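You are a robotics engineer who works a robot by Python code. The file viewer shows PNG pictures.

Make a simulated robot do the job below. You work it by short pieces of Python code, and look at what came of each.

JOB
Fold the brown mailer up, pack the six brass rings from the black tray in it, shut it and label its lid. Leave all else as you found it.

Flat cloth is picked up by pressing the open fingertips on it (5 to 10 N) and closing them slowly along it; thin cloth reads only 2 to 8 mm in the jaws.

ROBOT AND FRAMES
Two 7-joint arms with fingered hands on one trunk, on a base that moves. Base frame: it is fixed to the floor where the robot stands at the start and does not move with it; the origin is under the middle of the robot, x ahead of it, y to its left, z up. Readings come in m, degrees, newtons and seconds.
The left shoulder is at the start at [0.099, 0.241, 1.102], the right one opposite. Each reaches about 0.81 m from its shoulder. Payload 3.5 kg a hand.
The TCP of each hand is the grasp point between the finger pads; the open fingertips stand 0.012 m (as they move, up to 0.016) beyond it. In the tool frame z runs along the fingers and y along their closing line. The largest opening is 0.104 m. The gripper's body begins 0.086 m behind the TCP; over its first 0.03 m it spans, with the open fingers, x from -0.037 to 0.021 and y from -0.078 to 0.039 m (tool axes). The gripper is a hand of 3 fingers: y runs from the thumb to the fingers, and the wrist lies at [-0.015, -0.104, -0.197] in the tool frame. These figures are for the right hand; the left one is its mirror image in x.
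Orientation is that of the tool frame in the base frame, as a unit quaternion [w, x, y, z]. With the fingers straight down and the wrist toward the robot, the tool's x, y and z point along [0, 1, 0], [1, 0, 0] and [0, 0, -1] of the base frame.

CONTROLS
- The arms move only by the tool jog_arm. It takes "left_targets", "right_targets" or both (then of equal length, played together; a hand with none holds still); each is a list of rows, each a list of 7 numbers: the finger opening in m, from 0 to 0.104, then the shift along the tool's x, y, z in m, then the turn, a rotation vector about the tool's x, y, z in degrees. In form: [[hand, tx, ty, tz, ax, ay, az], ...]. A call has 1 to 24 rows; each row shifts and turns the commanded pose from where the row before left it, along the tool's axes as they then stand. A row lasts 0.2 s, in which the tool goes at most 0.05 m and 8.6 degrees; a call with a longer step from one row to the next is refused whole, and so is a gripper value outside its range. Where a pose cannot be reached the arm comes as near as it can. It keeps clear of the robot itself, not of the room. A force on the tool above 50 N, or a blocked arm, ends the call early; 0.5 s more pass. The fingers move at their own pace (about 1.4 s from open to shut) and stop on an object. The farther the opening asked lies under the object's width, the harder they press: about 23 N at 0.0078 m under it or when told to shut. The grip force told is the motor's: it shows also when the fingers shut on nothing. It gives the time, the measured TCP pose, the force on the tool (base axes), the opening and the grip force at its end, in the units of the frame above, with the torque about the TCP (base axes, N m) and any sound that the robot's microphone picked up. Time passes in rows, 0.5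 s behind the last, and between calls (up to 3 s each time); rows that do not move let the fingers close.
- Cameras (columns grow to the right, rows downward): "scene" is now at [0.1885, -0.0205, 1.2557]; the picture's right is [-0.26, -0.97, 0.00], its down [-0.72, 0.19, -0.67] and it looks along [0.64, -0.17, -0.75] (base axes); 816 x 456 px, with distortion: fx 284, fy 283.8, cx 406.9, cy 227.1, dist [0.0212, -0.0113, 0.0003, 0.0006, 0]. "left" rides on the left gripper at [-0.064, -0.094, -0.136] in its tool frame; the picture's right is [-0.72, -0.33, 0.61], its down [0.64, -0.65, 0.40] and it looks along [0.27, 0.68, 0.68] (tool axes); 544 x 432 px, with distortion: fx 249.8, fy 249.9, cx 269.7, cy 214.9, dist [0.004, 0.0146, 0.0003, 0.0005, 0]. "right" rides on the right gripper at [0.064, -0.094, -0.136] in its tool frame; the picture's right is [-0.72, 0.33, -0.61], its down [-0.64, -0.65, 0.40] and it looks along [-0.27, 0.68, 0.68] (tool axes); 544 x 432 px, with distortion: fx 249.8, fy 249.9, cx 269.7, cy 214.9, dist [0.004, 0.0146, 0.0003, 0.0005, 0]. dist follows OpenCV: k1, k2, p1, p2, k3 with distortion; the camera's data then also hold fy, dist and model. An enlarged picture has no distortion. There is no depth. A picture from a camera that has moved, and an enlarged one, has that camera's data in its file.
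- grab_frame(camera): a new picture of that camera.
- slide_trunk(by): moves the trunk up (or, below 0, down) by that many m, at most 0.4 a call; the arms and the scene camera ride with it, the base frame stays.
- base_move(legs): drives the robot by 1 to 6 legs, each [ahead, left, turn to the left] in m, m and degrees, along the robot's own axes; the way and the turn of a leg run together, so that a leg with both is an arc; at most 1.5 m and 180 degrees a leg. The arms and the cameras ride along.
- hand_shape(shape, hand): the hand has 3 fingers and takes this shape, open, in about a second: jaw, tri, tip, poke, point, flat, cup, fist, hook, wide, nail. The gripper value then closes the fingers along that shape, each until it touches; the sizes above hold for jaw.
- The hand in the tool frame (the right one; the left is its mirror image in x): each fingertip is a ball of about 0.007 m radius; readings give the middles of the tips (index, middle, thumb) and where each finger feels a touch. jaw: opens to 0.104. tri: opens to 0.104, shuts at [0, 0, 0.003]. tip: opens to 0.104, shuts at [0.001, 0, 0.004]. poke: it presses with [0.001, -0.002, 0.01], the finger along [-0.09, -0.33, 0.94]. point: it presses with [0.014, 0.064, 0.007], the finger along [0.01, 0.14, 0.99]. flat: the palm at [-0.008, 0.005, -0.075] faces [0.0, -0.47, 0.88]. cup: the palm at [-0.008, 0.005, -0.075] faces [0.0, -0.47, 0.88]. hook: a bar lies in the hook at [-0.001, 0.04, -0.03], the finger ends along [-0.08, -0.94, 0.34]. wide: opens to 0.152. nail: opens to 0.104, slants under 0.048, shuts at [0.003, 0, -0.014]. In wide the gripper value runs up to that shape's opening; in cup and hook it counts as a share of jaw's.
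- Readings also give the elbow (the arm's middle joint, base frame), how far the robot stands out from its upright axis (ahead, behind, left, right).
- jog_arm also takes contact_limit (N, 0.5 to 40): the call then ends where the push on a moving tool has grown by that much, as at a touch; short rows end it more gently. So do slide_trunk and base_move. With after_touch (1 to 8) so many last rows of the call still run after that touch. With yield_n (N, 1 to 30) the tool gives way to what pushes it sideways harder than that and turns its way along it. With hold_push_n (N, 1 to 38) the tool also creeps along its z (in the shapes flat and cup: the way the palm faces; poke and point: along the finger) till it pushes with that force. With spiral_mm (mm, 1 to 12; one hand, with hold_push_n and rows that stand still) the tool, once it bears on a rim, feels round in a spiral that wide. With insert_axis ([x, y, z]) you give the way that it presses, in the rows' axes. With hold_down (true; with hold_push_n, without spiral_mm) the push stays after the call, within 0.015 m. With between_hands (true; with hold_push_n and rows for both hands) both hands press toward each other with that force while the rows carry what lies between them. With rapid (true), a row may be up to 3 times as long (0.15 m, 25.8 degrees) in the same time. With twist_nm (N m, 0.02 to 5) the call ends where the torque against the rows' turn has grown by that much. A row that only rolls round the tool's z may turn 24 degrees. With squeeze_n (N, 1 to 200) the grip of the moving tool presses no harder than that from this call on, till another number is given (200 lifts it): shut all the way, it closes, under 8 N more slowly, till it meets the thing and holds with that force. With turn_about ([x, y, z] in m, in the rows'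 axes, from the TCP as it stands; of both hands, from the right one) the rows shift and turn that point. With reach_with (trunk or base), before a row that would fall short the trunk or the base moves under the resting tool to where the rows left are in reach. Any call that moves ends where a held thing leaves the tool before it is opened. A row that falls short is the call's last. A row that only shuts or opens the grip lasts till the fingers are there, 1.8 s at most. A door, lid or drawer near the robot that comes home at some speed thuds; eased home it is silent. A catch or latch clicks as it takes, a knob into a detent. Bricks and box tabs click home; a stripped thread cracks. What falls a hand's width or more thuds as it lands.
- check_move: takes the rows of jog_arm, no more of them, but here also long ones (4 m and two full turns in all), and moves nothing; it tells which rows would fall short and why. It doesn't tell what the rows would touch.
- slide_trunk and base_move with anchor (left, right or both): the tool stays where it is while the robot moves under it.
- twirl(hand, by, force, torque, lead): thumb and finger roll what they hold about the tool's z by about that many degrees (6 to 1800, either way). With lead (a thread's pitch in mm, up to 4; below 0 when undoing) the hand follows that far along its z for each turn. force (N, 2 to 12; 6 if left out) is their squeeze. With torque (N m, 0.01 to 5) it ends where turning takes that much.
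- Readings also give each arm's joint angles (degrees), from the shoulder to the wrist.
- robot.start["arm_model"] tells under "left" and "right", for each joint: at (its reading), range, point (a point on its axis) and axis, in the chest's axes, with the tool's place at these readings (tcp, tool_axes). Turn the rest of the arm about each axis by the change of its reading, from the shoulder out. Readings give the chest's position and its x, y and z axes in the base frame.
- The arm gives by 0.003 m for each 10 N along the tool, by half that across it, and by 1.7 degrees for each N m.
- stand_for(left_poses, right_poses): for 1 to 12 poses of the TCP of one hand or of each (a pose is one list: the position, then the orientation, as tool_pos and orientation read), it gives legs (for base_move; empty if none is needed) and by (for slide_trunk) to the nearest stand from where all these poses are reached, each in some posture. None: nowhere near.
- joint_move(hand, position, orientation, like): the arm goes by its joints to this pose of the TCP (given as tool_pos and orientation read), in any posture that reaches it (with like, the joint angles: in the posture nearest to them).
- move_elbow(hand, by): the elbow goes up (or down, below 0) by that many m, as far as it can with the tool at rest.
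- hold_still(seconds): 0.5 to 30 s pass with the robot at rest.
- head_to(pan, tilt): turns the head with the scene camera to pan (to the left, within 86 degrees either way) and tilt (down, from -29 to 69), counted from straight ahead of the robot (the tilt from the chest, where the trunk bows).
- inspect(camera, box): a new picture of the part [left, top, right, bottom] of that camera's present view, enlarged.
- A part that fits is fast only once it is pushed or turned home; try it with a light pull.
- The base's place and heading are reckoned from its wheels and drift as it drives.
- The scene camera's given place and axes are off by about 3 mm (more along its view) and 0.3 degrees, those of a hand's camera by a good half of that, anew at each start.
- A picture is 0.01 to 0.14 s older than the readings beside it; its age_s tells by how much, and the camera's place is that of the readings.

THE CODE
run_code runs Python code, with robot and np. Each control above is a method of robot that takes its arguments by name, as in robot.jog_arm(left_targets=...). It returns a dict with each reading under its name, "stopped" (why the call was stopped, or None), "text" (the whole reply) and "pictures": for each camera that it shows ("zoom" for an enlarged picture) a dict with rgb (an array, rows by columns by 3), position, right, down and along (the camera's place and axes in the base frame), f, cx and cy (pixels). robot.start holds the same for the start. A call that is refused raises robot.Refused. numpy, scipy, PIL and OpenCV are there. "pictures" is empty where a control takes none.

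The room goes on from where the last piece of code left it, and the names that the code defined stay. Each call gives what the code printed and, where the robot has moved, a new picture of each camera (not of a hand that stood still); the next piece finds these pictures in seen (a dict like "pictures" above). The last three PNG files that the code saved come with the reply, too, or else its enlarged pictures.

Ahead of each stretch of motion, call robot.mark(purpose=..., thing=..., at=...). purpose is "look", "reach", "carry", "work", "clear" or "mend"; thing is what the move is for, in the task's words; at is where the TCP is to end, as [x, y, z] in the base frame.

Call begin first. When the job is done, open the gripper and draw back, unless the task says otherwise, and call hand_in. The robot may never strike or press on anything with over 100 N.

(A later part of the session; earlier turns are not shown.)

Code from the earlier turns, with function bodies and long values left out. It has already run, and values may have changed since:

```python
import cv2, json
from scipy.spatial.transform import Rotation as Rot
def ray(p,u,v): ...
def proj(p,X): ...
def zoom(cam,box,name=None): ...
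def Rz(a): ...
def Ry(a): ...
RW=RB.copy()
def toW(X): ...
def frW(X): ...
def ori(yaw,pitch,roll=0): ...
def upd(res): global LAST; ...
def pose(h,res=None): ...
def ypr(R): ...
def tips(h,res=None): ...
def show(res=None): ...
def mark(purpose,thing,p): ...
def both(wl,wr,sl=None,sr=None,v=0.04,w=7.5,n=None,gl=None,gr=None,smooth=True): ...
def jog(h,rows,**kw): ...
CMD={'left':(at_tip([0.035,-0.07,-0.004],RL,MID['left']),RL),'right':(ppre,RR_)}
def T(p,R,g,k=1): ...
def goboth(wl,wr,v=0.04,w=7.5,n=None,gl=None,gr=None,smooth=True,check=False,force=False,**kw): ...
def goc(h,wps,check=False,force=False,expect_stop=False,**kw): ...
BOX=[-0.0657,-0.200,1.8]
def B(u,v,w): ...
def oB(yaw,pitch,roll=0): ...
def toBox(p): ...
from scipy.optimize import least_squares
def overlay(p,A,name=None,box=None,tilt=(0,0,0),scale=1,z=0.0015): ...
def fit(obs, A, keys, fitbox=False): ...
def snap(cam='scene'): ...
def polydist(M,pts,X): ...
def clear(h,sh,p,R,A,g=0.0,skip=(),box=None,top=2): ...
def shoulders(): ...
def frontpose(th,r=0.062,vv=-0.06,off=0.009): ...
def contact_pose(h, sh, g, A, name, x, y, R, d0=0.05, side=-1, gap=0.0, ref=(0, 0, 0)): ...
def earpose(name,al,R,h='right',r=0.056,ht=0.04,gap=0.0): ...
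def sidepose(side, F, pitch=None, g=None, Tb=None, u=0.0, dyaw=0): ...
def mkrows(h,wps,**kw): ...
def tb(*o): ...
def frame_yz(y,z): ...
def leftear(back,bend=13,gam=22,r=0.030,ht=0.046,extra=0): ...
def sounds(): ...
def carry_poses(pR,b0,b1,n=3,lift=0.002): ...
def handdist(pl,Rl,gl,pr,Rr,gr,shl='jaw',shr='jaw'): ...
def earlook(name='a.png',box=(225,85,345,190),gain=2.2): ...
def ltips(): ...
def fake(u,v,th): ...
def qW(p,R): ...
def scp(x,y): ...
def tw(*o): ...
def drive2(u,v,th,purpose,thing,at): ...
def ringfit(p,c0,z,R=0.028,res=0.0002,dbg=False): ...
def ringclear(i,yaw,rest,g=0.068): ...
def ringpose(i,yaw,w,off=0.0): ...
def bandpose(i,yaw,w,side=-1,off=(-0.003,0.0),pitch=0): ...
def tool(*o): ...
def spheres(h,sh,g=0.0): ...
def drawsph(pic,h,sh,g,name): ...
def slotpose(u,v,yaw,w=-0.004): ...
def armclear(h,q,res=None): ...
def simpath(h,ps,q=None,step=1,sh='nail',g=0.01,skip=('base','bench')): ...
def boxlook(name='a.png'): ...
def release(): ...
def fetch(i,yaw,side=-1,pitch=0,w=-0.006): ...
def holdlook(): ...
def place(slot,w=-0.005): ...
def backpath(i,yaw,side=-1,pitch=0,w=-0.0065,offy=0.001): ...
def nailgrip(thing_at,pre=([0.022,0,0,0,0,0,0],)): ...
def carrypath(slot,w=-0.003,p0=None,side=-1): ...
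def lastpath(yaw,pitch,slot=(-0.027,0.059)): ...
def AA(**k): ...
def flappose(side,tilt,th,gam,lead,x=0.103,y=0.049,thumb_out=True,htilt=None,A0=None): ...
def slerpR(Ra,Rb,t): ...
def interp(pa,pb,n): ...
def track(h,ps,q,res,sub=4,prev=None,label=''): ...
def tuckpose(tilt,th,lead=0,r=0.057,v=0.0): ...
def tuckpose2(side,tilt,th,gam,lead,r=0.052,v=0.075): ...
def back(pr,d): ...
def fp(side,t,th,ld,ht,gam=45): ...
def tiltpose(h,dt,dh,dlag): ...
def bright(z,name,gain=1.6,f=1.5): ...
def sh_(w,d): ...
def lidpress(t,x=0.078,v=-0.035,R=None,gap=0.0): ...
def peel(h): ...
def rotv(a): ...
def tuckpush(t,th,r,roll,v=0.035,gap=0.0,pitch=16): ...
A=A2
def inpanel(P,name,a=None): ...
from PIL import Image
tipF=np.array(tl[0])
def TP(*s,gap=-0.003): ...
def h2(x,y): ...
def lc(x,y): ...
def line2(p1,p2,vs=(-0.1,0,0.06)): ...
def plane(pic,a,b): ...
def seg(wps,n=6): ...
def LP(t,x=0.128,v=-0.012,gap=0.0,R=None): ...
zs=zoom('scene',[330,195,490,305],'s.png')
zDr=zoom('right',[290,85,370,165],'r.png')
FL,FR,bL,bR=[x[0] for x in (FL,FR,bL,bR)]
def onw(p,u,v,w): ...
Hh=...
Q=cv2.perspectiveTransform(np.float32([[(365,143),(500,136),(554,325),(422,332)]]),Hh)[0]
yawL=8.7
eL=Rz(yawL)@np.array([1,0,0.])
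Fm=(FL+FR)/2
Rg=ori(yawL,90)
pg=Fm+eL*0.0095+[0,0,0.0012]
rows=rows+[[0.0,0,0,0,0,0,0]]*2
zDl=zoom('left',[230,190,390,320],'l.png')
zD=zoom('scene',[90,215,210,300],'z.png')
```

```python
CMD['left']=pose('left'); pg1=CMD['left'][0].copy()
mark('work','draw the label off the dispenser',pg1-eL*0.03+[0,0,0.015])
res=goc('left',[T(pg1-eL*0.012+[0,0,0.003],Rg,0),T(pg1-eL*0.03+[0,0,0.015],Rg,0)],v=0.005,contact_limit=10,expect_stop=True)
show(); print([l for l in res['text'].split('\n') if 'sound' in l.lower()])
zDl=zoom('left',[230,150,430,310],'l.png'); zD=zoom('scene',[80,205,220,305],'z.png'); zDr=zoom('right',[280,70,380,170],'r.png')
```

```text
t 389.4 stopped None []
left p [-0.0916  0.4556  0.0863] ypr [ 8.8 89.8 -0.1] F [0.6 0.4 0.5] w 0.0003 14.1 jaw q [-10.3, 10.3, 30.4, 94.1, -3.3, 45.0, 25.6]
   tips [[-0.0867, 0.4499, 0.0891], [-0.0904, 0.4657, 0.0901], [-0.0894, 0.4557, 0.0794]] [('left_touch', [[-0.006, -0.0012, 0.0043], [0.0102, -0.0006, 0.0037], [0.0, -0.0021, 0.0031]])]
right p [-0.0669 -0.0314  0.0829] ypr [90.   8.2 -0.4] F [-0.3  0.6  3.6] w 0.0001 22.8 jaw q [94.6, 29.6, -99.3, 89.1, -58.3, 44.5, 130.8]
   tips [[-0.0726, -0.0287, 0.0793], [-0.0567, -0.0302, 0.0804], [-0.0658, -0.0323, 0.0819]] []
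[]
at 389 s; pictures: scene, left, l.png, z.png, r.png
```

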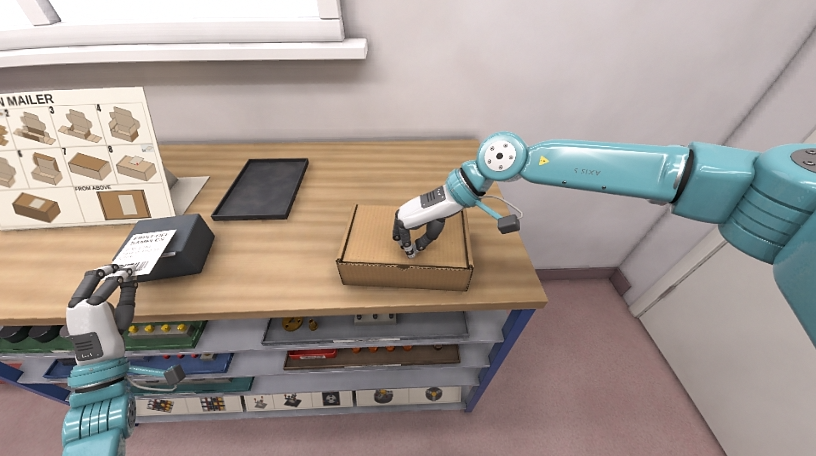

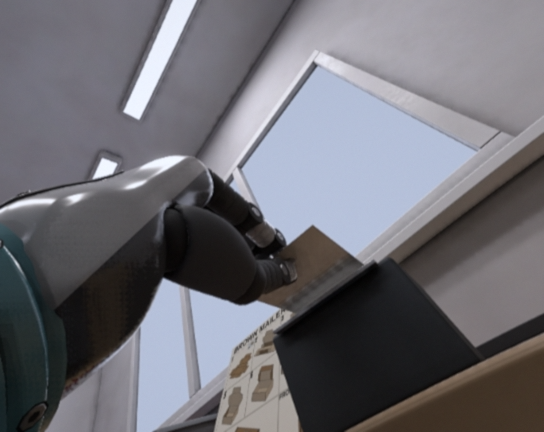

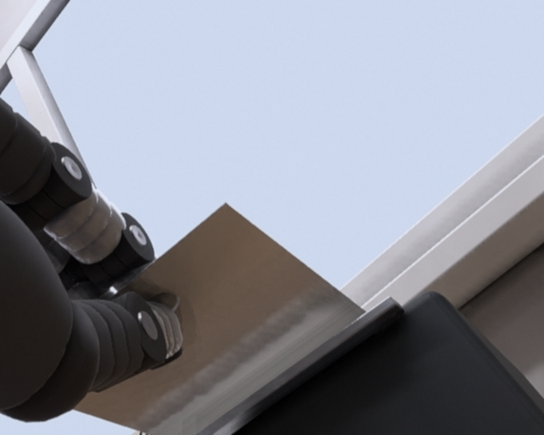

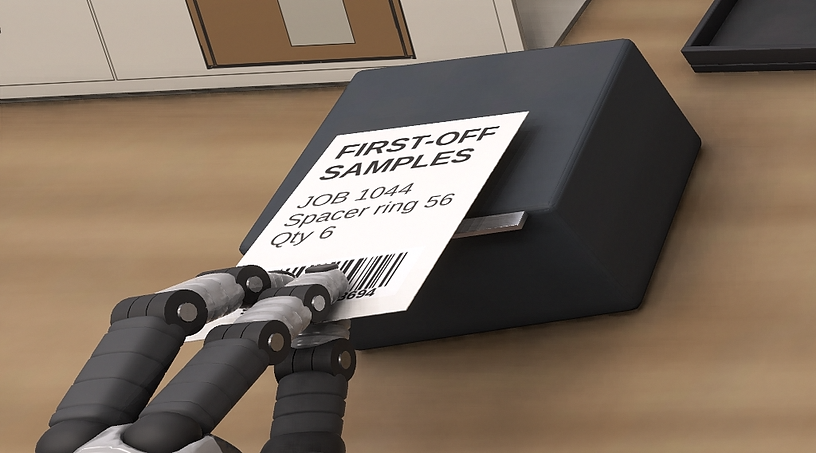

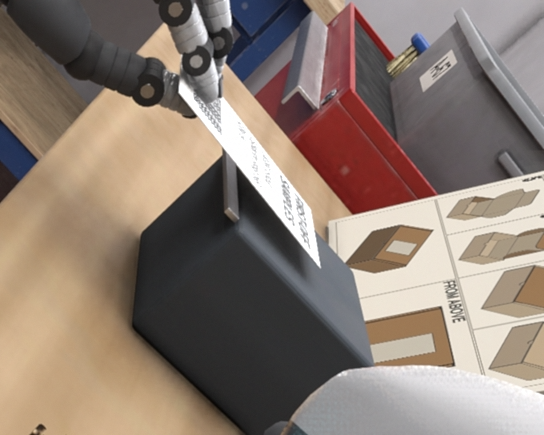

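```python
cFR=tw((zD,407,311),(zDl,226,204),(zDr,177,91)); cBR=tw((zD,528,111),(zDr,320,267)); cBL=tw((zD,337,135),(zDr,311,207)); print(cFR,cBR,cBL)
LW,LL=0.0757,0.114
LC={'FL':(-LL/2,LW/2,0),'FR':(-LL/2,-LW/2,0),'BR':(LL/2,-LW/2,0),'BL':(LL/2,LW/2,0)}
def labfit(obs,c0,R0_):
    def f(x):
        R=Rot.from_rotvec(x[3:]).as_matrix()@R0_; out=[]
        for pic,u,v,k in obs:
            o,d=ray(pic,u,v); o=toW(o); d=d@RW; P=x[:3]+R@np.array(LC[k]); e=(P-o)-((P-o)@d)*d; out.append(e*1000)
        return np.concatenate(out)
    s=least_squares(f,np.r_[c0,0,0,0],x_scale=[.001]*3+[.01]*3); R=Rot.from_rotvec(s.x[3:]).as_matrix()@R0_
    print('centre',s.x[:3].round(4),'yaw,tilt,roll',Rot.from_matrix(R).as_euler('ZYX',degrees=True).round(1),'res',np.linalg.norm(s.fun.reshape(-1,3),axis=1).round(1))
    return s.x[:3],R
cl,Rl=labfit([(zD,407,311,'FR'),(zDl,226,204,'FR'),(zDr,177,91,'FR'),(zD,528,111,'BR'),(zDr,320,267,'BR'),(zD,337,135,'BL'),(zDr,311,207,'BL')],np.array([-0.05,0.46,0.08]),Rz(8.7))
pL,RL=pose('left'); cT=RL.T@(cl-pL); RT=RL.T@Rl; print(cT.round(4),RT.round(3))
print([ (k,(RL.T@(cl+Rl@np.array(v)-pL)).round(4)) for k,v in LC.items()])
obs=[(zs,135,369,'sL',-.08,0,-.0015),(zs,643,395,'sR',-.08,0,-.0015),(zs,133,273,'lid',.1535,.1115,-.0015),(zs,641,298,'lid',.1535,-.1115,-.0015),(zs,671,299,'sR',-.08,-.078,-.0015),(zs,639,53,'sR',.0795,-.078,-.0015),(zs,176,36,'sL',.0795,.078,-.0015),(zs,102,272,'sL',-.08,.078,-.0015)]
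a,bx=fit(obs,AA(lid=92,tuck=88),['lid'],True)
BOX[:]=bx; A.update(lid=a['lid'],tuck=88)
print([inpanel(t,'lid') for t in tips('right')])
```

```text
(array([-0.0986,  0.4169,  0.0862]), [0.0002, 0.001, 0.001]) (array([0.0138, 0.434 , 0.0797]), [0.0003, 0.0003]) (array([0.0022, 0.5077, 0.0807]), [0.0008, 0.0008])
centre [-0.048   0.4627  0.0833] yaw,tilt,roll [8.6 3.3 0.5] res [0.1 1.  0.9 0.5 0.3 0.9 0.9]
[ 0.0004 -0.0028  0.0441] [[-0.005  1.    -0.01 ]
 [-0.053  0.01   0.999]
 [ 0.999  0.005  0.053]]
[('FL', array([ 0.0385,  0.0006, -0.0126])), ('FR', array([-0.0372, -0.0002, -0.013 ])), ('BR', array([-0.0377, -0.0062,  0.1009])), ('BL', array([ 0.038 , -0.0054,  0.1012]))]
{'lid': 94.2, 'u_mm': -9.9, 'v_mm': -22.3, 'ang': -6.0} res [-2.9, 1.3, 0.8, 2.1, 4.6, -0.7, -3.1, -1.4, -0.1, -0.6, 0.1, 1.8, -1.8, 0.3, 2.0, -1.1]
[array([ 0.1406, -0.013 , -0.0123]), array([ 0.1246, -0.0128, -0.0125]), array([ 0.1332, -0.0158, -0.0144])]
at 389 s; pictures: none, as the robot has not moved
```

```python
def labpose(tau,hgt,du=0.0,dv=0.0,dyaw=0.0):
    Rl=Rz(BOX[2]+dyaw)@Ry(tau)
    far=B(0.0566+du,-0.0198+dv,0); far[2]=0.0765+hgt
    c=far-Rl@np.array([LL/2,0,0]); R=Rl@RT.T; return c-R@cT,R
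ph,Rh=labpose(21,0.014); print(ph,ypr(Rh)); 
pp,Rp=labpose(21,0.0); print(clear('left','jaw',pp,Rp,A,0.008,top=3))
CMD['left']=pose('left'); CMD['right']=pose('right')
pL,RL=CMD['left']; pr0,Rr0=CMD['right']
WL=[T(pL+[-0.005,-0.03,0.035],slerpR(RL,Rh,0.15),0),T(np.array([-0.065,0.20,0.145]),slerpR(RL,Rh,0.6),0),T(ph+[0,0.06,0.008],slerpR(RL,Rh,0.95),0),T(ph,Rh,0)]
Rr=oB(95,8)
prh=B(0.058,-0.022,0); prh[2]=0.0765+0.011+0.035
WR=[T(pr0+[0,0,0.012],Rr0,0),T(pr0+[0.04,0,0.036],Rr,0),T(prh,Rr,0),T(prh,Rr,0)]
a_,b_,pa,pb=both(WL,WR,sl=CMD['left'],sr=CMD['right'],v=0.032,w=7.0,n=None,gl=0,gr=0,smooth=True)
print(len(a_)); print(robot.check_move(left_targets=a_[:24],right_targets=b_[:24])['text'])
names,X=spheres('right','jaw',0.0)
for x,y in zip(pa,pb):
    Ml=np.eye(4); Ml[:3,:3]=x[1]@RT; Ml[:3,3]=x[0]+x[1]@cT
    d=(polydist(Ml,[v[:2] for v in LC.values()],X[:,:3]@y[1].T+y[0])-X[:,3]).min()
    print(x[0].round(3),y[0].round(3),'label low',round(min((Ml@np.r_[v,1])[2] for v in LC.values()),3),'label-right',round(d*1000),handdist(*x,0,*y,0),clear('left','jaw',*x,A,top=1))
```

```text
[-0.0496 -0.0386  0.1272] [-5.5352 72.0272 -0.4612]
[(15, 'front', 'thumb'), (19, 'lid', 'thumb'), (23, 'tuck', 'thumb')]
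17
every row is in reach
left fingertips at the last pose, as now bent (base frame): [[0.616, -0.393, 1.033], [0.62, -0.378, 1.034], [0.613, -0.386, 1.024]]
right fingertips at the last pose, as now bent (base frame): [[0.703, -0.407, 1.022], [0.719, -0.411, 1.023], [0.71, -0.412, 1.025]]
[-0.096  0.437  0.113] [-0.067 -0.031  0.091] label low 0.104 label-right 395 (377, 'cam', 'idx') [(14, 'dispenser', 'thumb')]
[-0.096  0.415  0.124] [-0.066 -0.031  0.098] label low 0.112 label-right 373 (359, 'cam', 'idx') [(24, 'dispenser', 'thumb')]
[-0.094  0.389  0.13 ] [-0.063 -0.031  0.103] label low 0.116 label-right 347 (340, 'cam', 'idx') [(29, 'dispenser', 'thumb')]
[-0.09   0.36   0.135] [-0.056 -0.031  0.108] label low 0.119 label-right 319 (320, 'cam', 'idx') [(45, 'dispenser', 'thumb')]
[-0.085  0.329  0.138] [-0.048 -0.031  0.113] label low 0.121 label-right 288 (299, 'cam', 'idx') [(70, 'dispenser', 'thumb')]
[-0.08   0.298  0.141] [-0.039 -0.031  0.116] label low 0.122 label-right 257 (279, 'cam', 'idx') [(98, 'bench', 'cam')]
[-0.074  0.265  0.143] [-0.03  -0.031  0.118] label low 0.122 label-right 224 (251, 'idx', 'idx') [(98, 'bench', 'cam')]
[-0.069  0.233  0.145] [-0.023 -0.032  0.119] label low 0.121 label-right 192 (220, 'idx', 'idx') [(99, 'bench', 'cam')]
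[-0.065  0.202  0.145] [-0.014 -0.033  0.12 ] label low 0.12 label-right 162 (192, 'idx', 'idx') [(98, 'sL', 'thumb')]
[-0.062  0.172  0.145] [-0.005 -0.035  0.121] label low 0.118 label-right 134 (167, 'idx', 'idx') [(74, 'sL', 'thumb')]
[-0.058  0.142  0.144] [ 0.006 -0.037  0.121] label low 0.115 label-right 108 (142, 'idx', 'idx') [(53, 'sL', 'thumb')]
[-0.055  0.112  0.142] [ 0.016 -0.04   0.121] label low 0.112 label-right 83 (119, 'idx', 'idx') [(42, 'sL', 'thumb')]
[-0.052  0.082  0.14 ] [ 0.025 -0.043  0.122] label low 0.108 label-right 60 (99, 'idx', 'idx') [(41, 'front', 'thumb')]
[-0.05   0.052  0.138] [ 0.033 -0.046  0.122] label low 0.104 label-right 37 (82, 'idx', 'idx') [(40, 'front', 'thumb')]
[-0.05   0.022  0.135] [ 0.04  -0.048  0.122] label low 0.1 label-right 15 (71, 'idx', 'idx') [(38, 'front', 'thumb')]
[-0.05  -0.009  0.132] [ 0.044 -0.05   0.122] label low 0.096 label-right 12 (66, 'idx', 'idx') [(35, 'front', 'thumb')]
[-0.05  -0.039  0.127] [ 0.045 -0.05   0.122] label low 0.091 label-right 17 (65, 'mid', 'idx') [(31, 'front', 'thumb')]
at 389 s; pictures: scene
```

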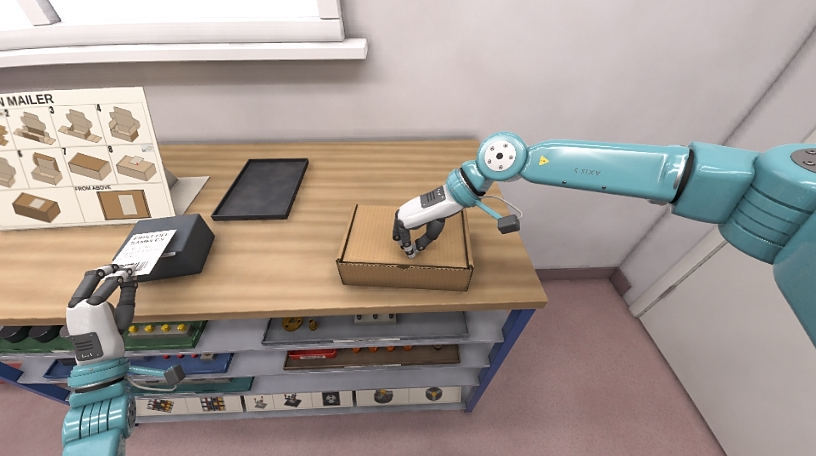

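```python
prh[2]=0.0765+0.011+0.042
WL1=[T(pL+[-0.005,-0.03,0.035],slerpR(RL,Rh,0.15),0),T(np.array([-0.08,0.31,0.14]),slerpR(RL,Rh,0.4),0),T(np.array([-0.062,0.18,0.145]),slerpR(RL,Rh,0.7),0)]
WR1=[T(pr0+[0,0,0.012],Rr0,0),T(pr0+[0.04,0,0.040],Rr,0),T(prh,Rr,0)]
mark('carry','label',ph)
res=goboth(WL1,WR1,v=0.032,w=7.0,gl=0,gr=0)
show()
zs=zoom('scene',[330,195,490,305],'s.png')
```

```text
t 393.2 stopped None []
left p [-0.0646  0.1807  0.1467] ypr [-1.6 77.9  0. ] F [-0.9 -0.5  0.2] w 0.0003 13.8 jaw q [-10.2, 17.5, -17.3, 127.1, 76.5, 26.0, -74.3]
   tips [[-0.0601, 0.1718, 0.1486], [-0.0597, 0.1919, 0.1495], [-0.0643, 0.1789, 0.1395]] [('left_touch', [[-0.0089, -0.0019, 0.0027], [0.0111, -0.0009, 0.0029], [-0.0014, -0.0026, 0.0029]])]
right p [ 0.044  -0.0524  0.1275] ypr [89.4  7.7  0.3] F [0.2 0.  0. ] w 0.0001 22.6 jaw q [95.0, 12.8, -91.1, 44.5, -48.6, 68.4, 111.2]
   tips [[0.0382, -0.0498, 0.1239], [0.0541, -0.0514, 0.1249], [0.0451, -0.0534, 0.1265]] []
at 393 s; pictures: scene, right, left, s.png
```

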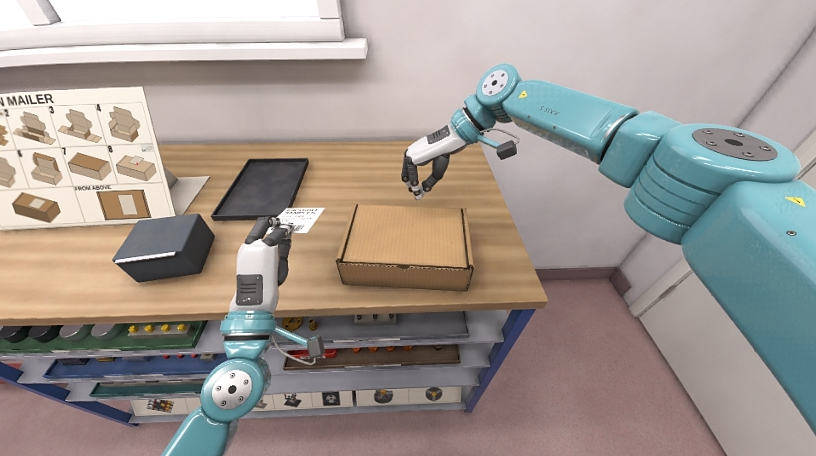

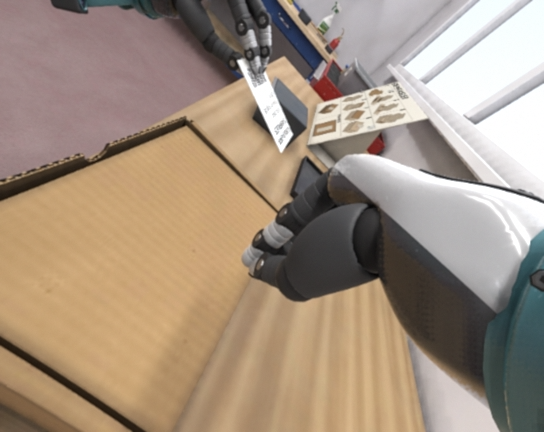

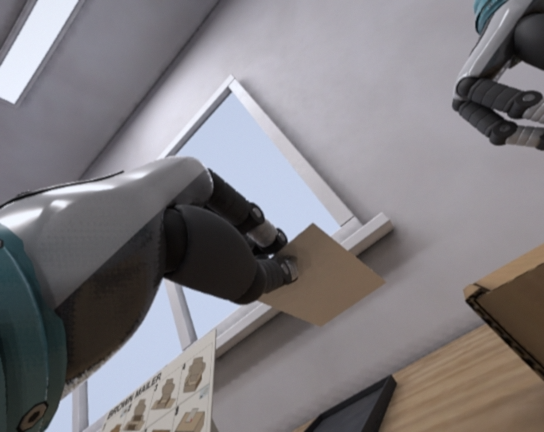

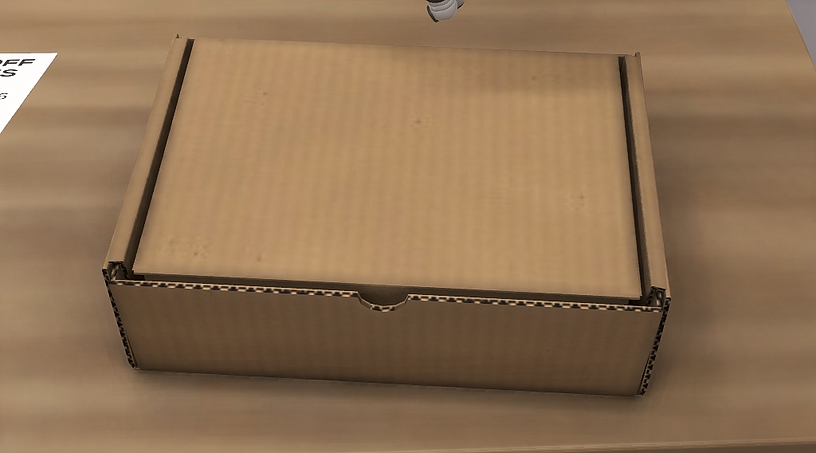

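```python
zDl=zoom('left',[250,210,400,335],'l.png'); zD=zoom('scene',[260,195,340,245],'z.png'); zDr=zoom('right',[220,45,320,165],'r.png')
pL,RL=pose('left'); cl=pL+RL@cT; Rl=RL@RT
for nm,z in (('l',zDl),('s',zD),('r',zDr)): print(nm,{k:proj(z,frW(cl+Rl@np.array(v)))[0].round(0).tolist() for k,v in LC.items()})
```

```text
l {'FL': [-61.0, 284.0], 'FR': [225.0, 49.0], 'BR': [455.0, 227.0], 'BL': [233.0, 378.0]}
s {'FL': [40.0, 354.0], 'FR': [465.0, 354.0], 'BR': [619.0, 82.0], 'BL': [269.0, 81.0]}
r {'FL': [226.0, 36.0], 'FR': [151.0, 59.0], 'BR': [337.0, 380.0], 'BL': [375.0, 311.0]}
at 393 s; pictures: l.png, z.png, r.png
```

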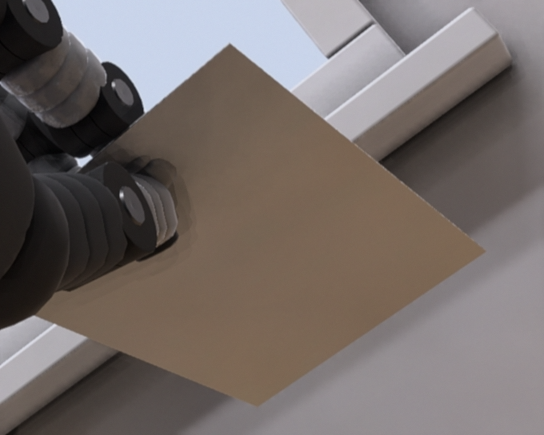

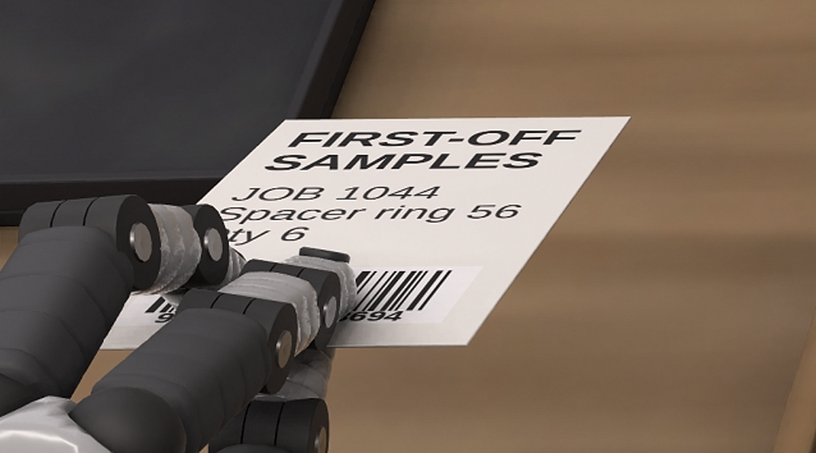

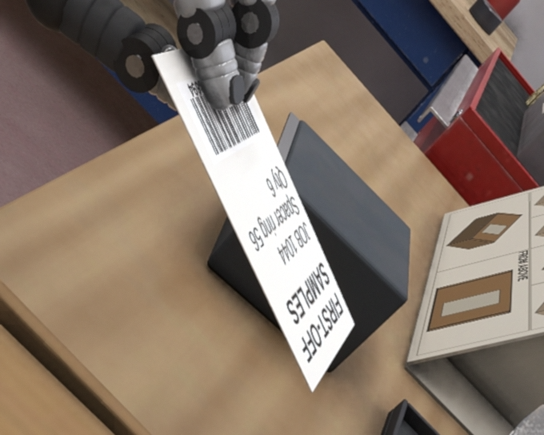

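```python
cl,Rl=labfit([(zDl,230,43,'FR'),(zDl,485,251,'BR'),(zDl,258,406,'BL'),(zD,468,345,'FR'),(zD,630,117,'BR'),(zD,286,120,'BL'),(zDr,151,55,'FR'),(zDr,312,391,'BR'),(zDr,354,324,'BL')],cl,Rl)
cT=RL.T@(cl-pL); RT=RL.T@Rl; print(cT.round(4),RT.round(3))
print([ (k,(RL.T@(cl+Rl@np.array(v)-pL)).round(4)) for k,v in LC.items()])
pr=snap('right'); overlay(pr,A,'r.png',scale=2,z=-0.0015); overlay(zs,A,'s.png',z=-0.0015)
pl=snap('left'); overlay(pl,A,'l.png',scale=2,z=-0.0015)
```

```text
centre [-0.0231  0.1784  0.1306] yaw,tilt,roll [-2.4 20.2 -0.1] res [0.8 0.5 1.1 0.7 1.1 0.7 0.6 0.7 0.1]
[-0.0012 -0.0071  0.044 ] [[-0.015  1.    -0.003]
 [-0.141  0.001  0.99 ]
 [ 0.99   0.015  0.141]]
[('FL', array([ 0.0375,  0.001 , -0.0118])), ('FR', array([-0.0382,  0.001 , -0.013 ])), ('BR', array([-0.0399, -0.0152,  0.0999])), ('BL', array([ 0.0358, -0.0151,  0.101 ]))]
at 393 s; pictures: r.png, s.png, l.png
```

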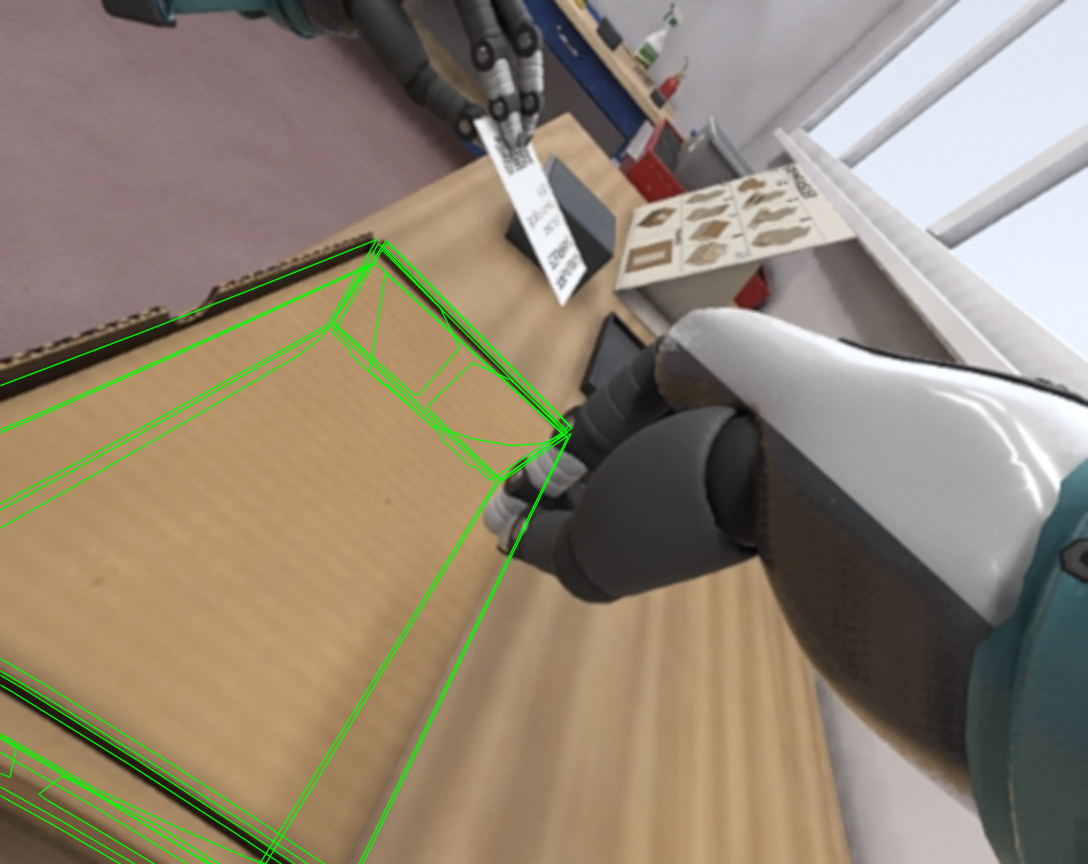

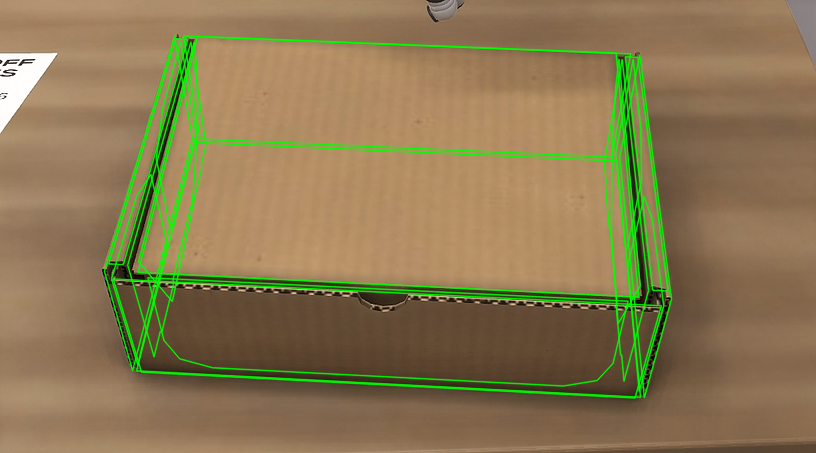

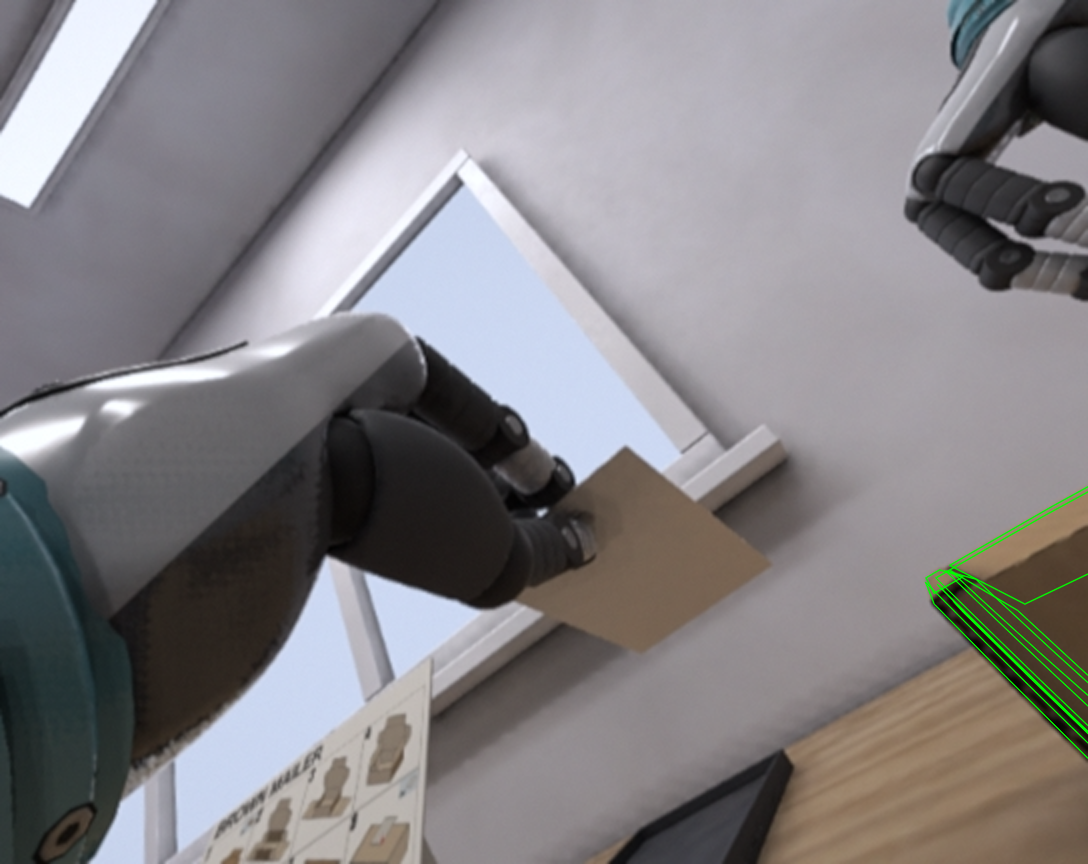

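```python
BOX[0]=-0.0125; A['lid']=92
ph,Rh=labpose(23,0.018); print(ph,ypr(Rh))
CMD['left']=pose('left')
mark('carry','label',ph)
res=goc('left',[T(ph+[0,0.07,0.008],slerpR(RL,Rh,0.8),0),T(ph,Rh,0)],v=0.028,w=6)
show()
zDl=zoom('left',[240,200,440,360],'l.png'); zs=zoom('scene',[330,175,490,305],'s.png'); pr=snap('right'); Image.fromarray(pr['rgb']).resize((1088,864),Image.BICUBIC).save('r.png')
```

```text
[-0.0509 -0.0376  0.1349] [-5.156  75.1318  0.1805]
t 395.4 stopped None []
left p [-0.0527 -0.0369  0.1334] ypr [-5.2 75.   0.3] F [-0.4 -0.3  0.8] w 0.0003 14.2 jaw q [12.1, 0.9, -51.1, 104.6, 81.5, 46.8, -94.3]
   tips [[-0.0489, -0.0441, 0.1365], [-0.047, -0.0257, 0.1362], [-0.0515, -0.0375, 0.1271]] [('left_touch', [[-0.0062, 0.0004, 0.004], [0.012, -0.0017, 0.0029], [-0.0009, -0.0017, 0.0036]])]
right p [ 0.0442 -0.0524  0.1277] ypr [89.4  7.7  0.3] F [-0.6  0.1  0. ] w 0.0001 22.4 jaw q [95.0, 12.8, -91.2, 44.5, -48.6, 68.3, 111.2]
   tips [[0.0384, -0.0497, 0.1241], [0.0543, -0.0513, 0.1251], [0.0453, -0.0534, 0.1267]] []
at 395 s; pictures: scene, left, l.png, s.png, r.png
```

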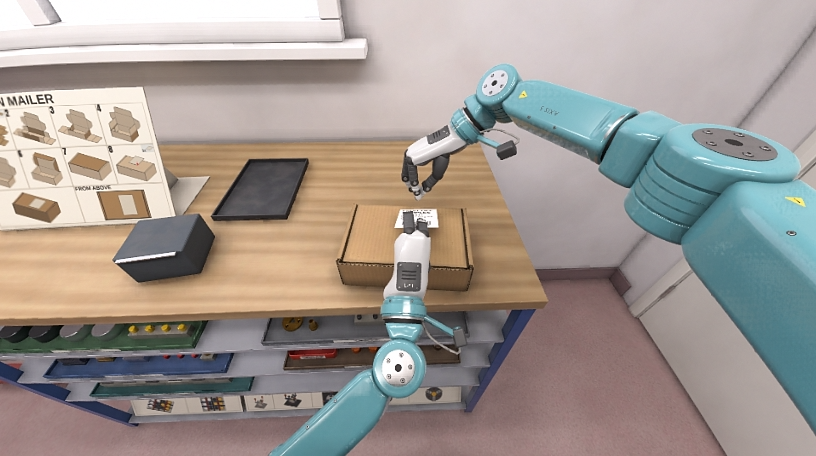

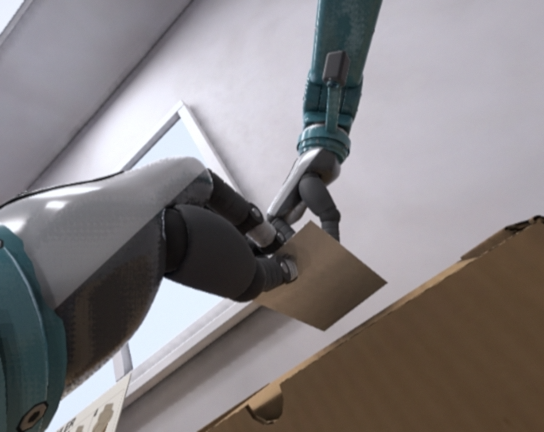

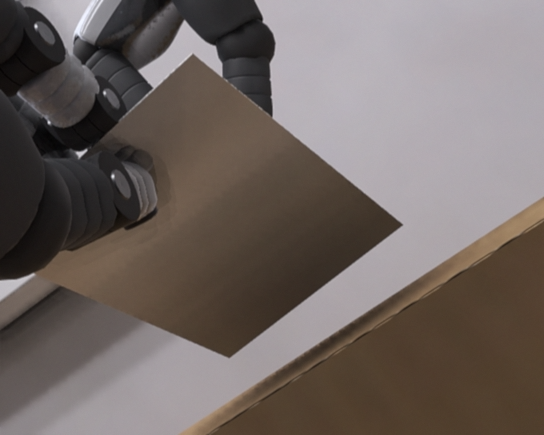

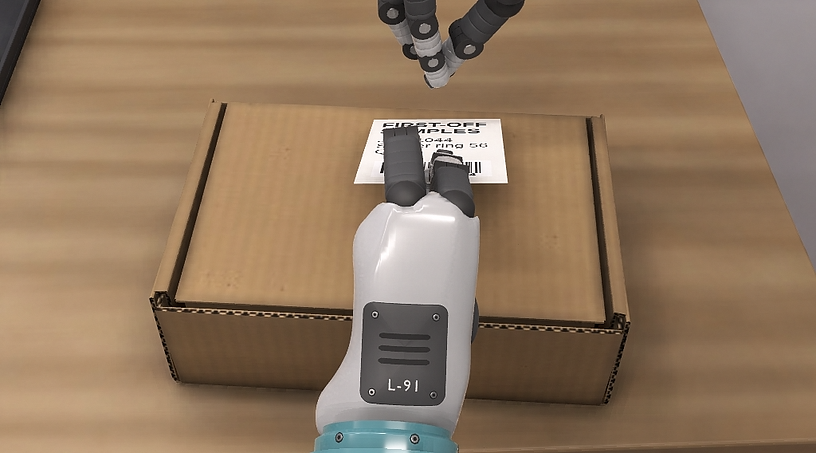

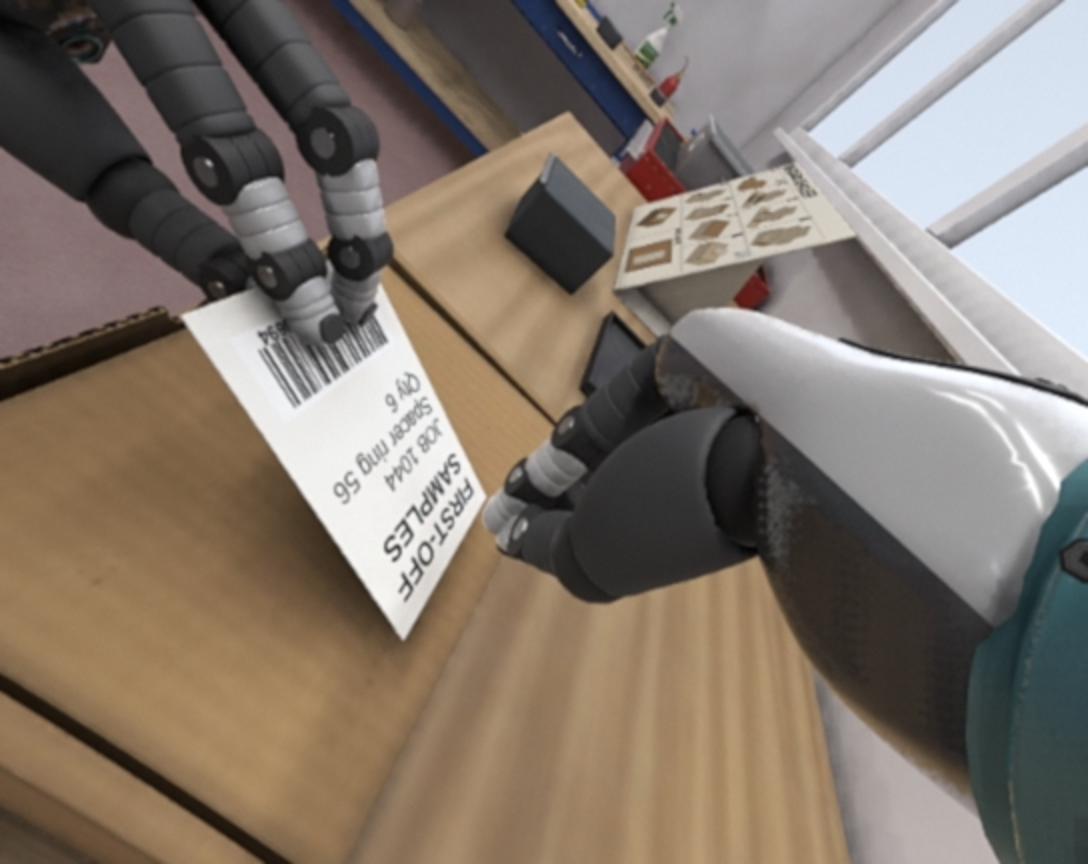

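```python
pL,RL=pose('left')
cl,Rl=labfit([(zDl,193,53,'FR'),(zDl,403,224,'BR'),(zDl,229,357,'BL'),(zs,508,184,'FR'),(zs,354,183,'FL'),(zs,500,119,'BR'),(zs,373,119,'BL'),(pr,*h2(181,315),'FR'),(pr,*h2(403,640),'BR'),(pr,*h2(486,497),'BL')],pL+RL@cT,RL@RT)
cT=RL.T@(cl-pL); RT=RL.T@Rl; print(cT.round(4),RT.round(3))
print([(k,toBox(cl+Rl@np.array(v)).round(4)) for k,v in LC.items()])
def line2b(p1,p2,axis,vals):
    out=[]; e=Rz(BOX[2])[:,axis]; o=B(0,0,0)
    for v in vals:
        out.append(toBox(np.linalg.solve(np.array([p1[1],p2[1],e]),[p1[0]@p1[1],p2[0]@p2[1],v+e@o])))
    return np.round(out,4)
print('hinge',line2b(plane(zs,(230,103),(585,116)),plane(pr,h2(345,860),h2(497,560)),1,(-0.1,0,0.1)))
print('fold',line2b(plane(zs,(177,303),(604,324)),plane(pr,h2(0,401),h2(180,330)),1,(-0.1,0,0.1)))
print('lid R edge',line2b(plane(zs,(586,118),(605,322)),plane(pr,h2(0,676),h2(285,860)),0,(-0.06,0,0.06)))
print('lid L edge',line2b(plane(zs,(226,104),(176,301)),plane(pr,h2(392,268),h2(552,424)),0,(-0.06,0,0.06)))
for x in [(226,104),(586,117),(605,323),(176,302)]: print([toBox(onw(zs,*x,w)).round(4) for w in (0.072,0.077)])
```

```text
centre [-0.01   -0.0428  0.1134] yaw,tilt,roll [-6.8 25.7 -2.6] res [1.5 1.1 1.5 0.7 0.6 1.9 1.9 1.8 1.1 1.2]
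[-0.0021 -0.0082  0.0468] [[-0.028  0.999  0.038]
 [-0.186 -0.043  0.982]
 [ 0.982  0.02   0.187]]
[('FL', array([-0.0469,  0.0184,  0.1376])), ('FR', array([-0.0464, -0.0572,  0.1407])), ('BR', array([ 0.0563, -0.0587,  0.0912])), ('BL', array([0.0558, 0.017 , 0.0881]))]
hinge [[ 0.0765 -0.1     0.0809]
 [ 0.0766  0.      0.0804]
 [ 0.0767  0.1     0.0799]]
fold [[-0.0774 -0.1     0.074 ]
 [-0.0768 -0.      0.0733]
 [-0.0763  0.1     0.0726]]
lid R edge [[-0.06   -0.113   0.0672]
 [-0.     -0.1134  0.0687]
 [ 0.06   -0.1138  0.0703]]
lid L edge [[-0.06    0.1119  0.0745]
 [-0.      0.1128  0.0747]
 [ 0.06    0.1138  0.075 ]]
[array([0.0834, 0.1148, 0.073 ]), array([0.0777, 0.1132, 0.078 ])]
[array([ 0.0848, -0.1136,  0.073 ]), array([ 0.079 , -0.1125,  0.078 ])]
[array([-0.0759, -0.1115,  0.073 ]), array([-0.0798, -0.1105,  0.078 ])]
[array([-0.0759,  0.1119,  0.073 ]), array([-0.0797,  0.1103,  0.078 ])]
at 395 s; pictures: none, as the robot has not moved
```

```python
p1,R1=labpose(25.5,0.0005,dv=0.0005); print(p1,ypr(R1))
tau2=20
far=B(0.0566,-0.0198,0); far[2]=0.0765
pin0=p1+R1@np.array([0,-0.001,0.0035]); Lp=np.linalg.norm((pin0-far)); print(Lp)
R2=rotv(0)@R1; R2=Rot.from_rotvec(Rz(BOX[2])@np.array([0,1,0.])*np.radians(3)).as_matrix()@R1
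pin2=pin0+Rz(BOX[2])@np.array([-Lp*(np.cos(np.radians(tau2))-np.cos(np.radians(25.5))),0,Lp*(np.sin(np.radians(tau2))-np.sin(np.radians(25.5)))])
p2=pin2-R2@np.array([0,-0.001,0.0035]); print(p2,ypr(R2),clear('left','jaw',p2,R2,A,0.008,top=3))
Rl2=Rz(BOX[2])@Ry(tau2)
tipc=far+Rl2@np.array([-0.013,0,0.0073]); prp=tipc-Rr@tipF; print(prp,pose('right')[0])
CMD['left']=pose('left'); CMD['right']=pose('right')
mark('carry','label',p2)
res=goboth([T(p1,R1,0),T(p2,R2,0)],[T(prp+[0,0,0.02],Rr,0),T(prp+[0,0,0.005],Rr,0)],v=0.005,w=2,gl=0,gr=0,smooth=False)
show()
zs=zoom('scene',[330,175,490,305],'s.png'); pr=snap('right'); Image.fromarray(pr['rgb']).resize((1088,864),Image.BICUBIC).save('r.png')
```

```text
[-0.0522 -0.0367  0.1214] [-5.4894 75.2422  2.674 ]
0.10113477031827299
[-0.0559 -0.0363  0.1126] [-5.6302 72.239   2.6966] [(14, 'front', 'thumb'), (14, 'lid', 'thumb'), (15, 'tuck', 'thumb')]
[ 0.0391 -0.0495  0.0917] [ 0.0442 -0.0524  0.1277]
t 397.5 stopped None []
left p [-0.0553 -0.0368  0.1105] ypr [-5.6 71.8  2.8] F [ 0.4 -0.7 -0.3] w 0.0003 14.7 jaw q [11.1, 2.0, -51.2, 104.2, 84.0, 46.2, -96.8]
   tips [[-0.0515, -0.0442, 0.1131], [-0.0494, -0.0258, 0.1135], [-0.0545, -0.0371, 0.1041]] [('left_touch', [[-0.0072, -0.0007, 0.0037], [0.0121, -0.0003, 0.0036], [-0.0004, -0.0003, 0.0037]])]
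right p [ 0.0387 -0.0468  0.0971] ypr [88.8  8.2 -0.2] F [-0.   0.1 -0.2] w 0.0001 22.6 jaw q [91.8, 13.9, -91.7, 47.7, -49.6, 63.8, 110.7]
   tips [[0.033, -0.044, 0.0935], [0.0488, -0.0458, 0.0946], [0.0398, -0.0478, 0.0961]] []
at 398 s; pictures: scene, right, left, s.png, r.png
```

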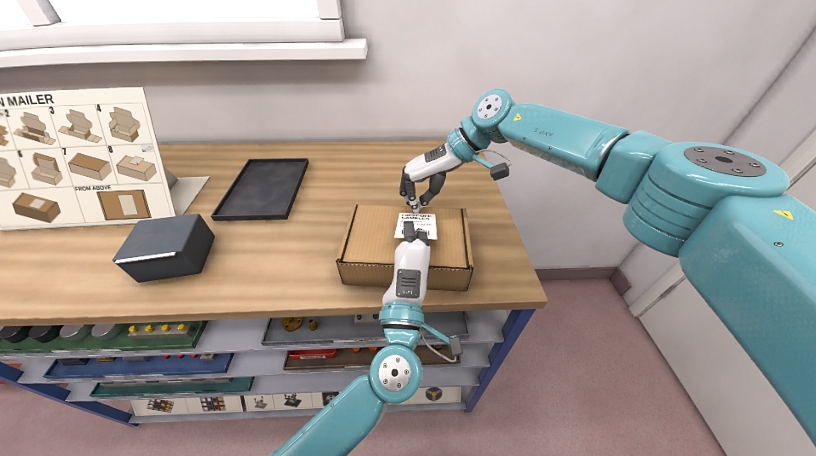

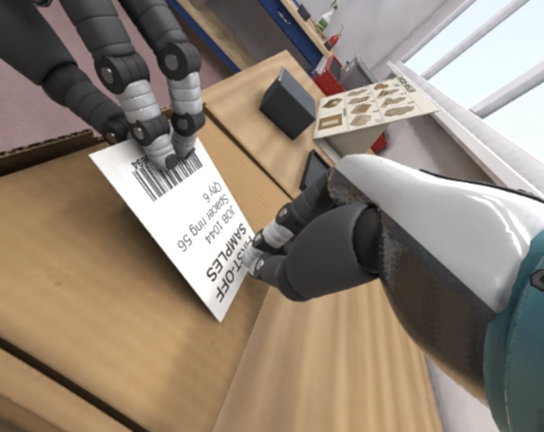

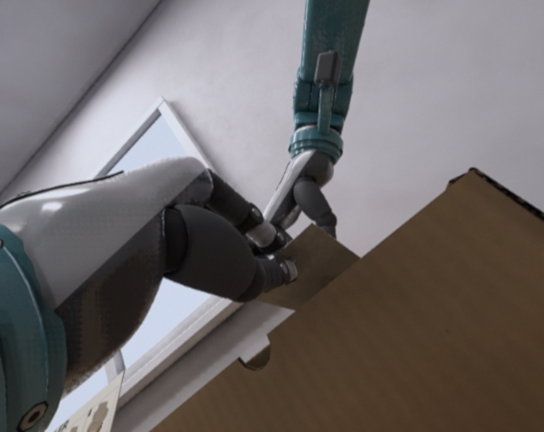

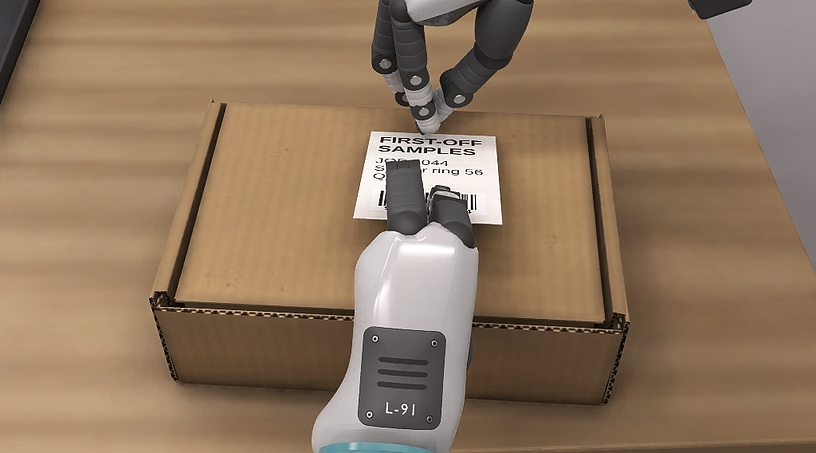

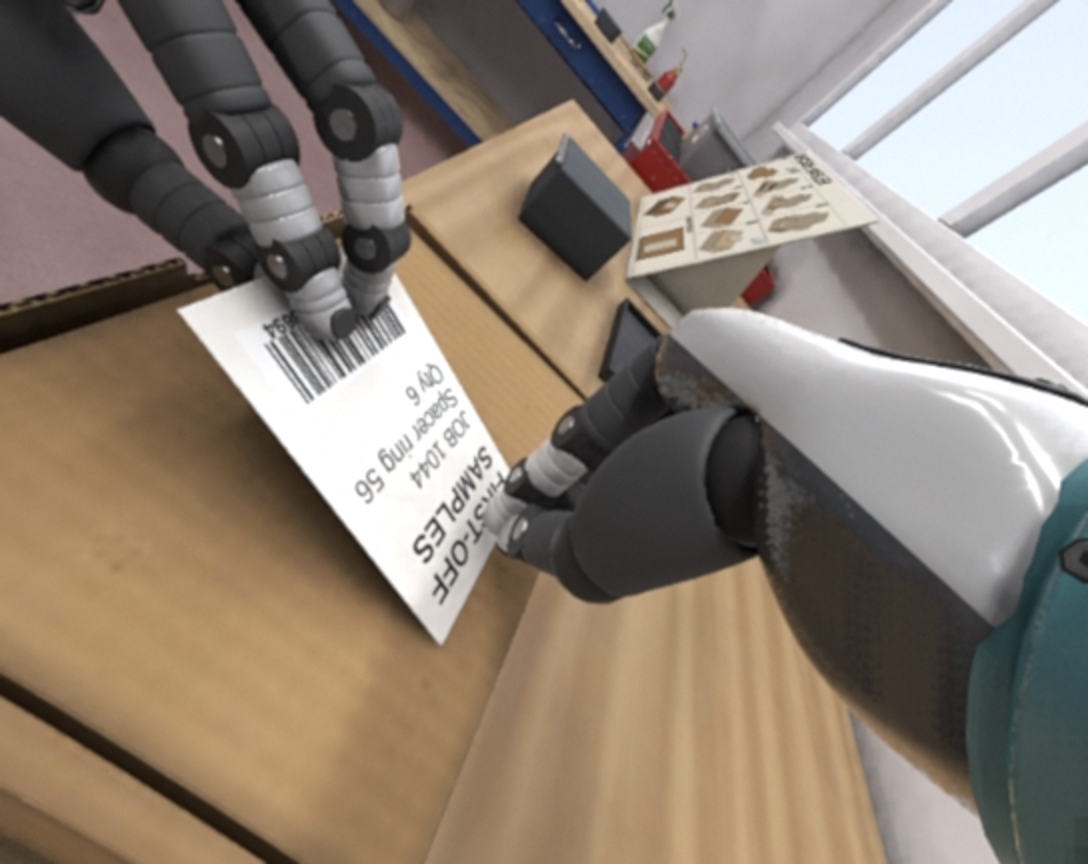

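```python
pL,RL=pose('left')
cl,Rl=labfit([(zs,502,224,'FR'),(zs,353,218,'FL'),(zs,496,136,'BR'),(zs,371,131,'BL'),(pr,*h2(177,310),'FR'),(pr,*h2(441,645),'BR')],pL+RL@cT,RL@RT)
print([(k,toBox(cl+Rl@np.array(v)).round(4)) for k,v in LC.items()])
print([toBox(onw(zs,*x,0.077)).round(4) for x in [(496,136),(371,131)]])
print([(Rl.T@(t-cl)).round(4) for t in tips('right')],[(Rl.T@(t-cl)).round(4) for t in tips('left')])
```

```text
centre [-0.0116 -0.0417  0.096 ] yaw,tilt,roll [-6.1 19.5  1. ] res [1.8 0.9 1.7 1.2 2.4 2.5]
[('FL', array([-0.0505,  0.0187,  0.1167])), ('FR', array([-0.0511, -0.057 ,  0.1154])), ('BR', array([ 0.0564, -0.0572,  0.0774])), ('BL', array([0.057 , 0.0185, 0.0787]))]
[array([ 0.0581, -0.0566,  0.078 ]), array([0.058 , 0.0198, 0.078 ])]
[array([0.0428, 0.0026, 0.0124]), array([0.0575, 0.0027, 0.0187]), array([ 0.0488, -0.0003,  0.0172])] [array([-0.0428, -0.0067,  0.0031]), array([-0.0429,  0.0119,  0.0031]), array([-0.0434, -0.0001, -0.0068])]
at 398 s; pictures: none, as the robot has not moved
```

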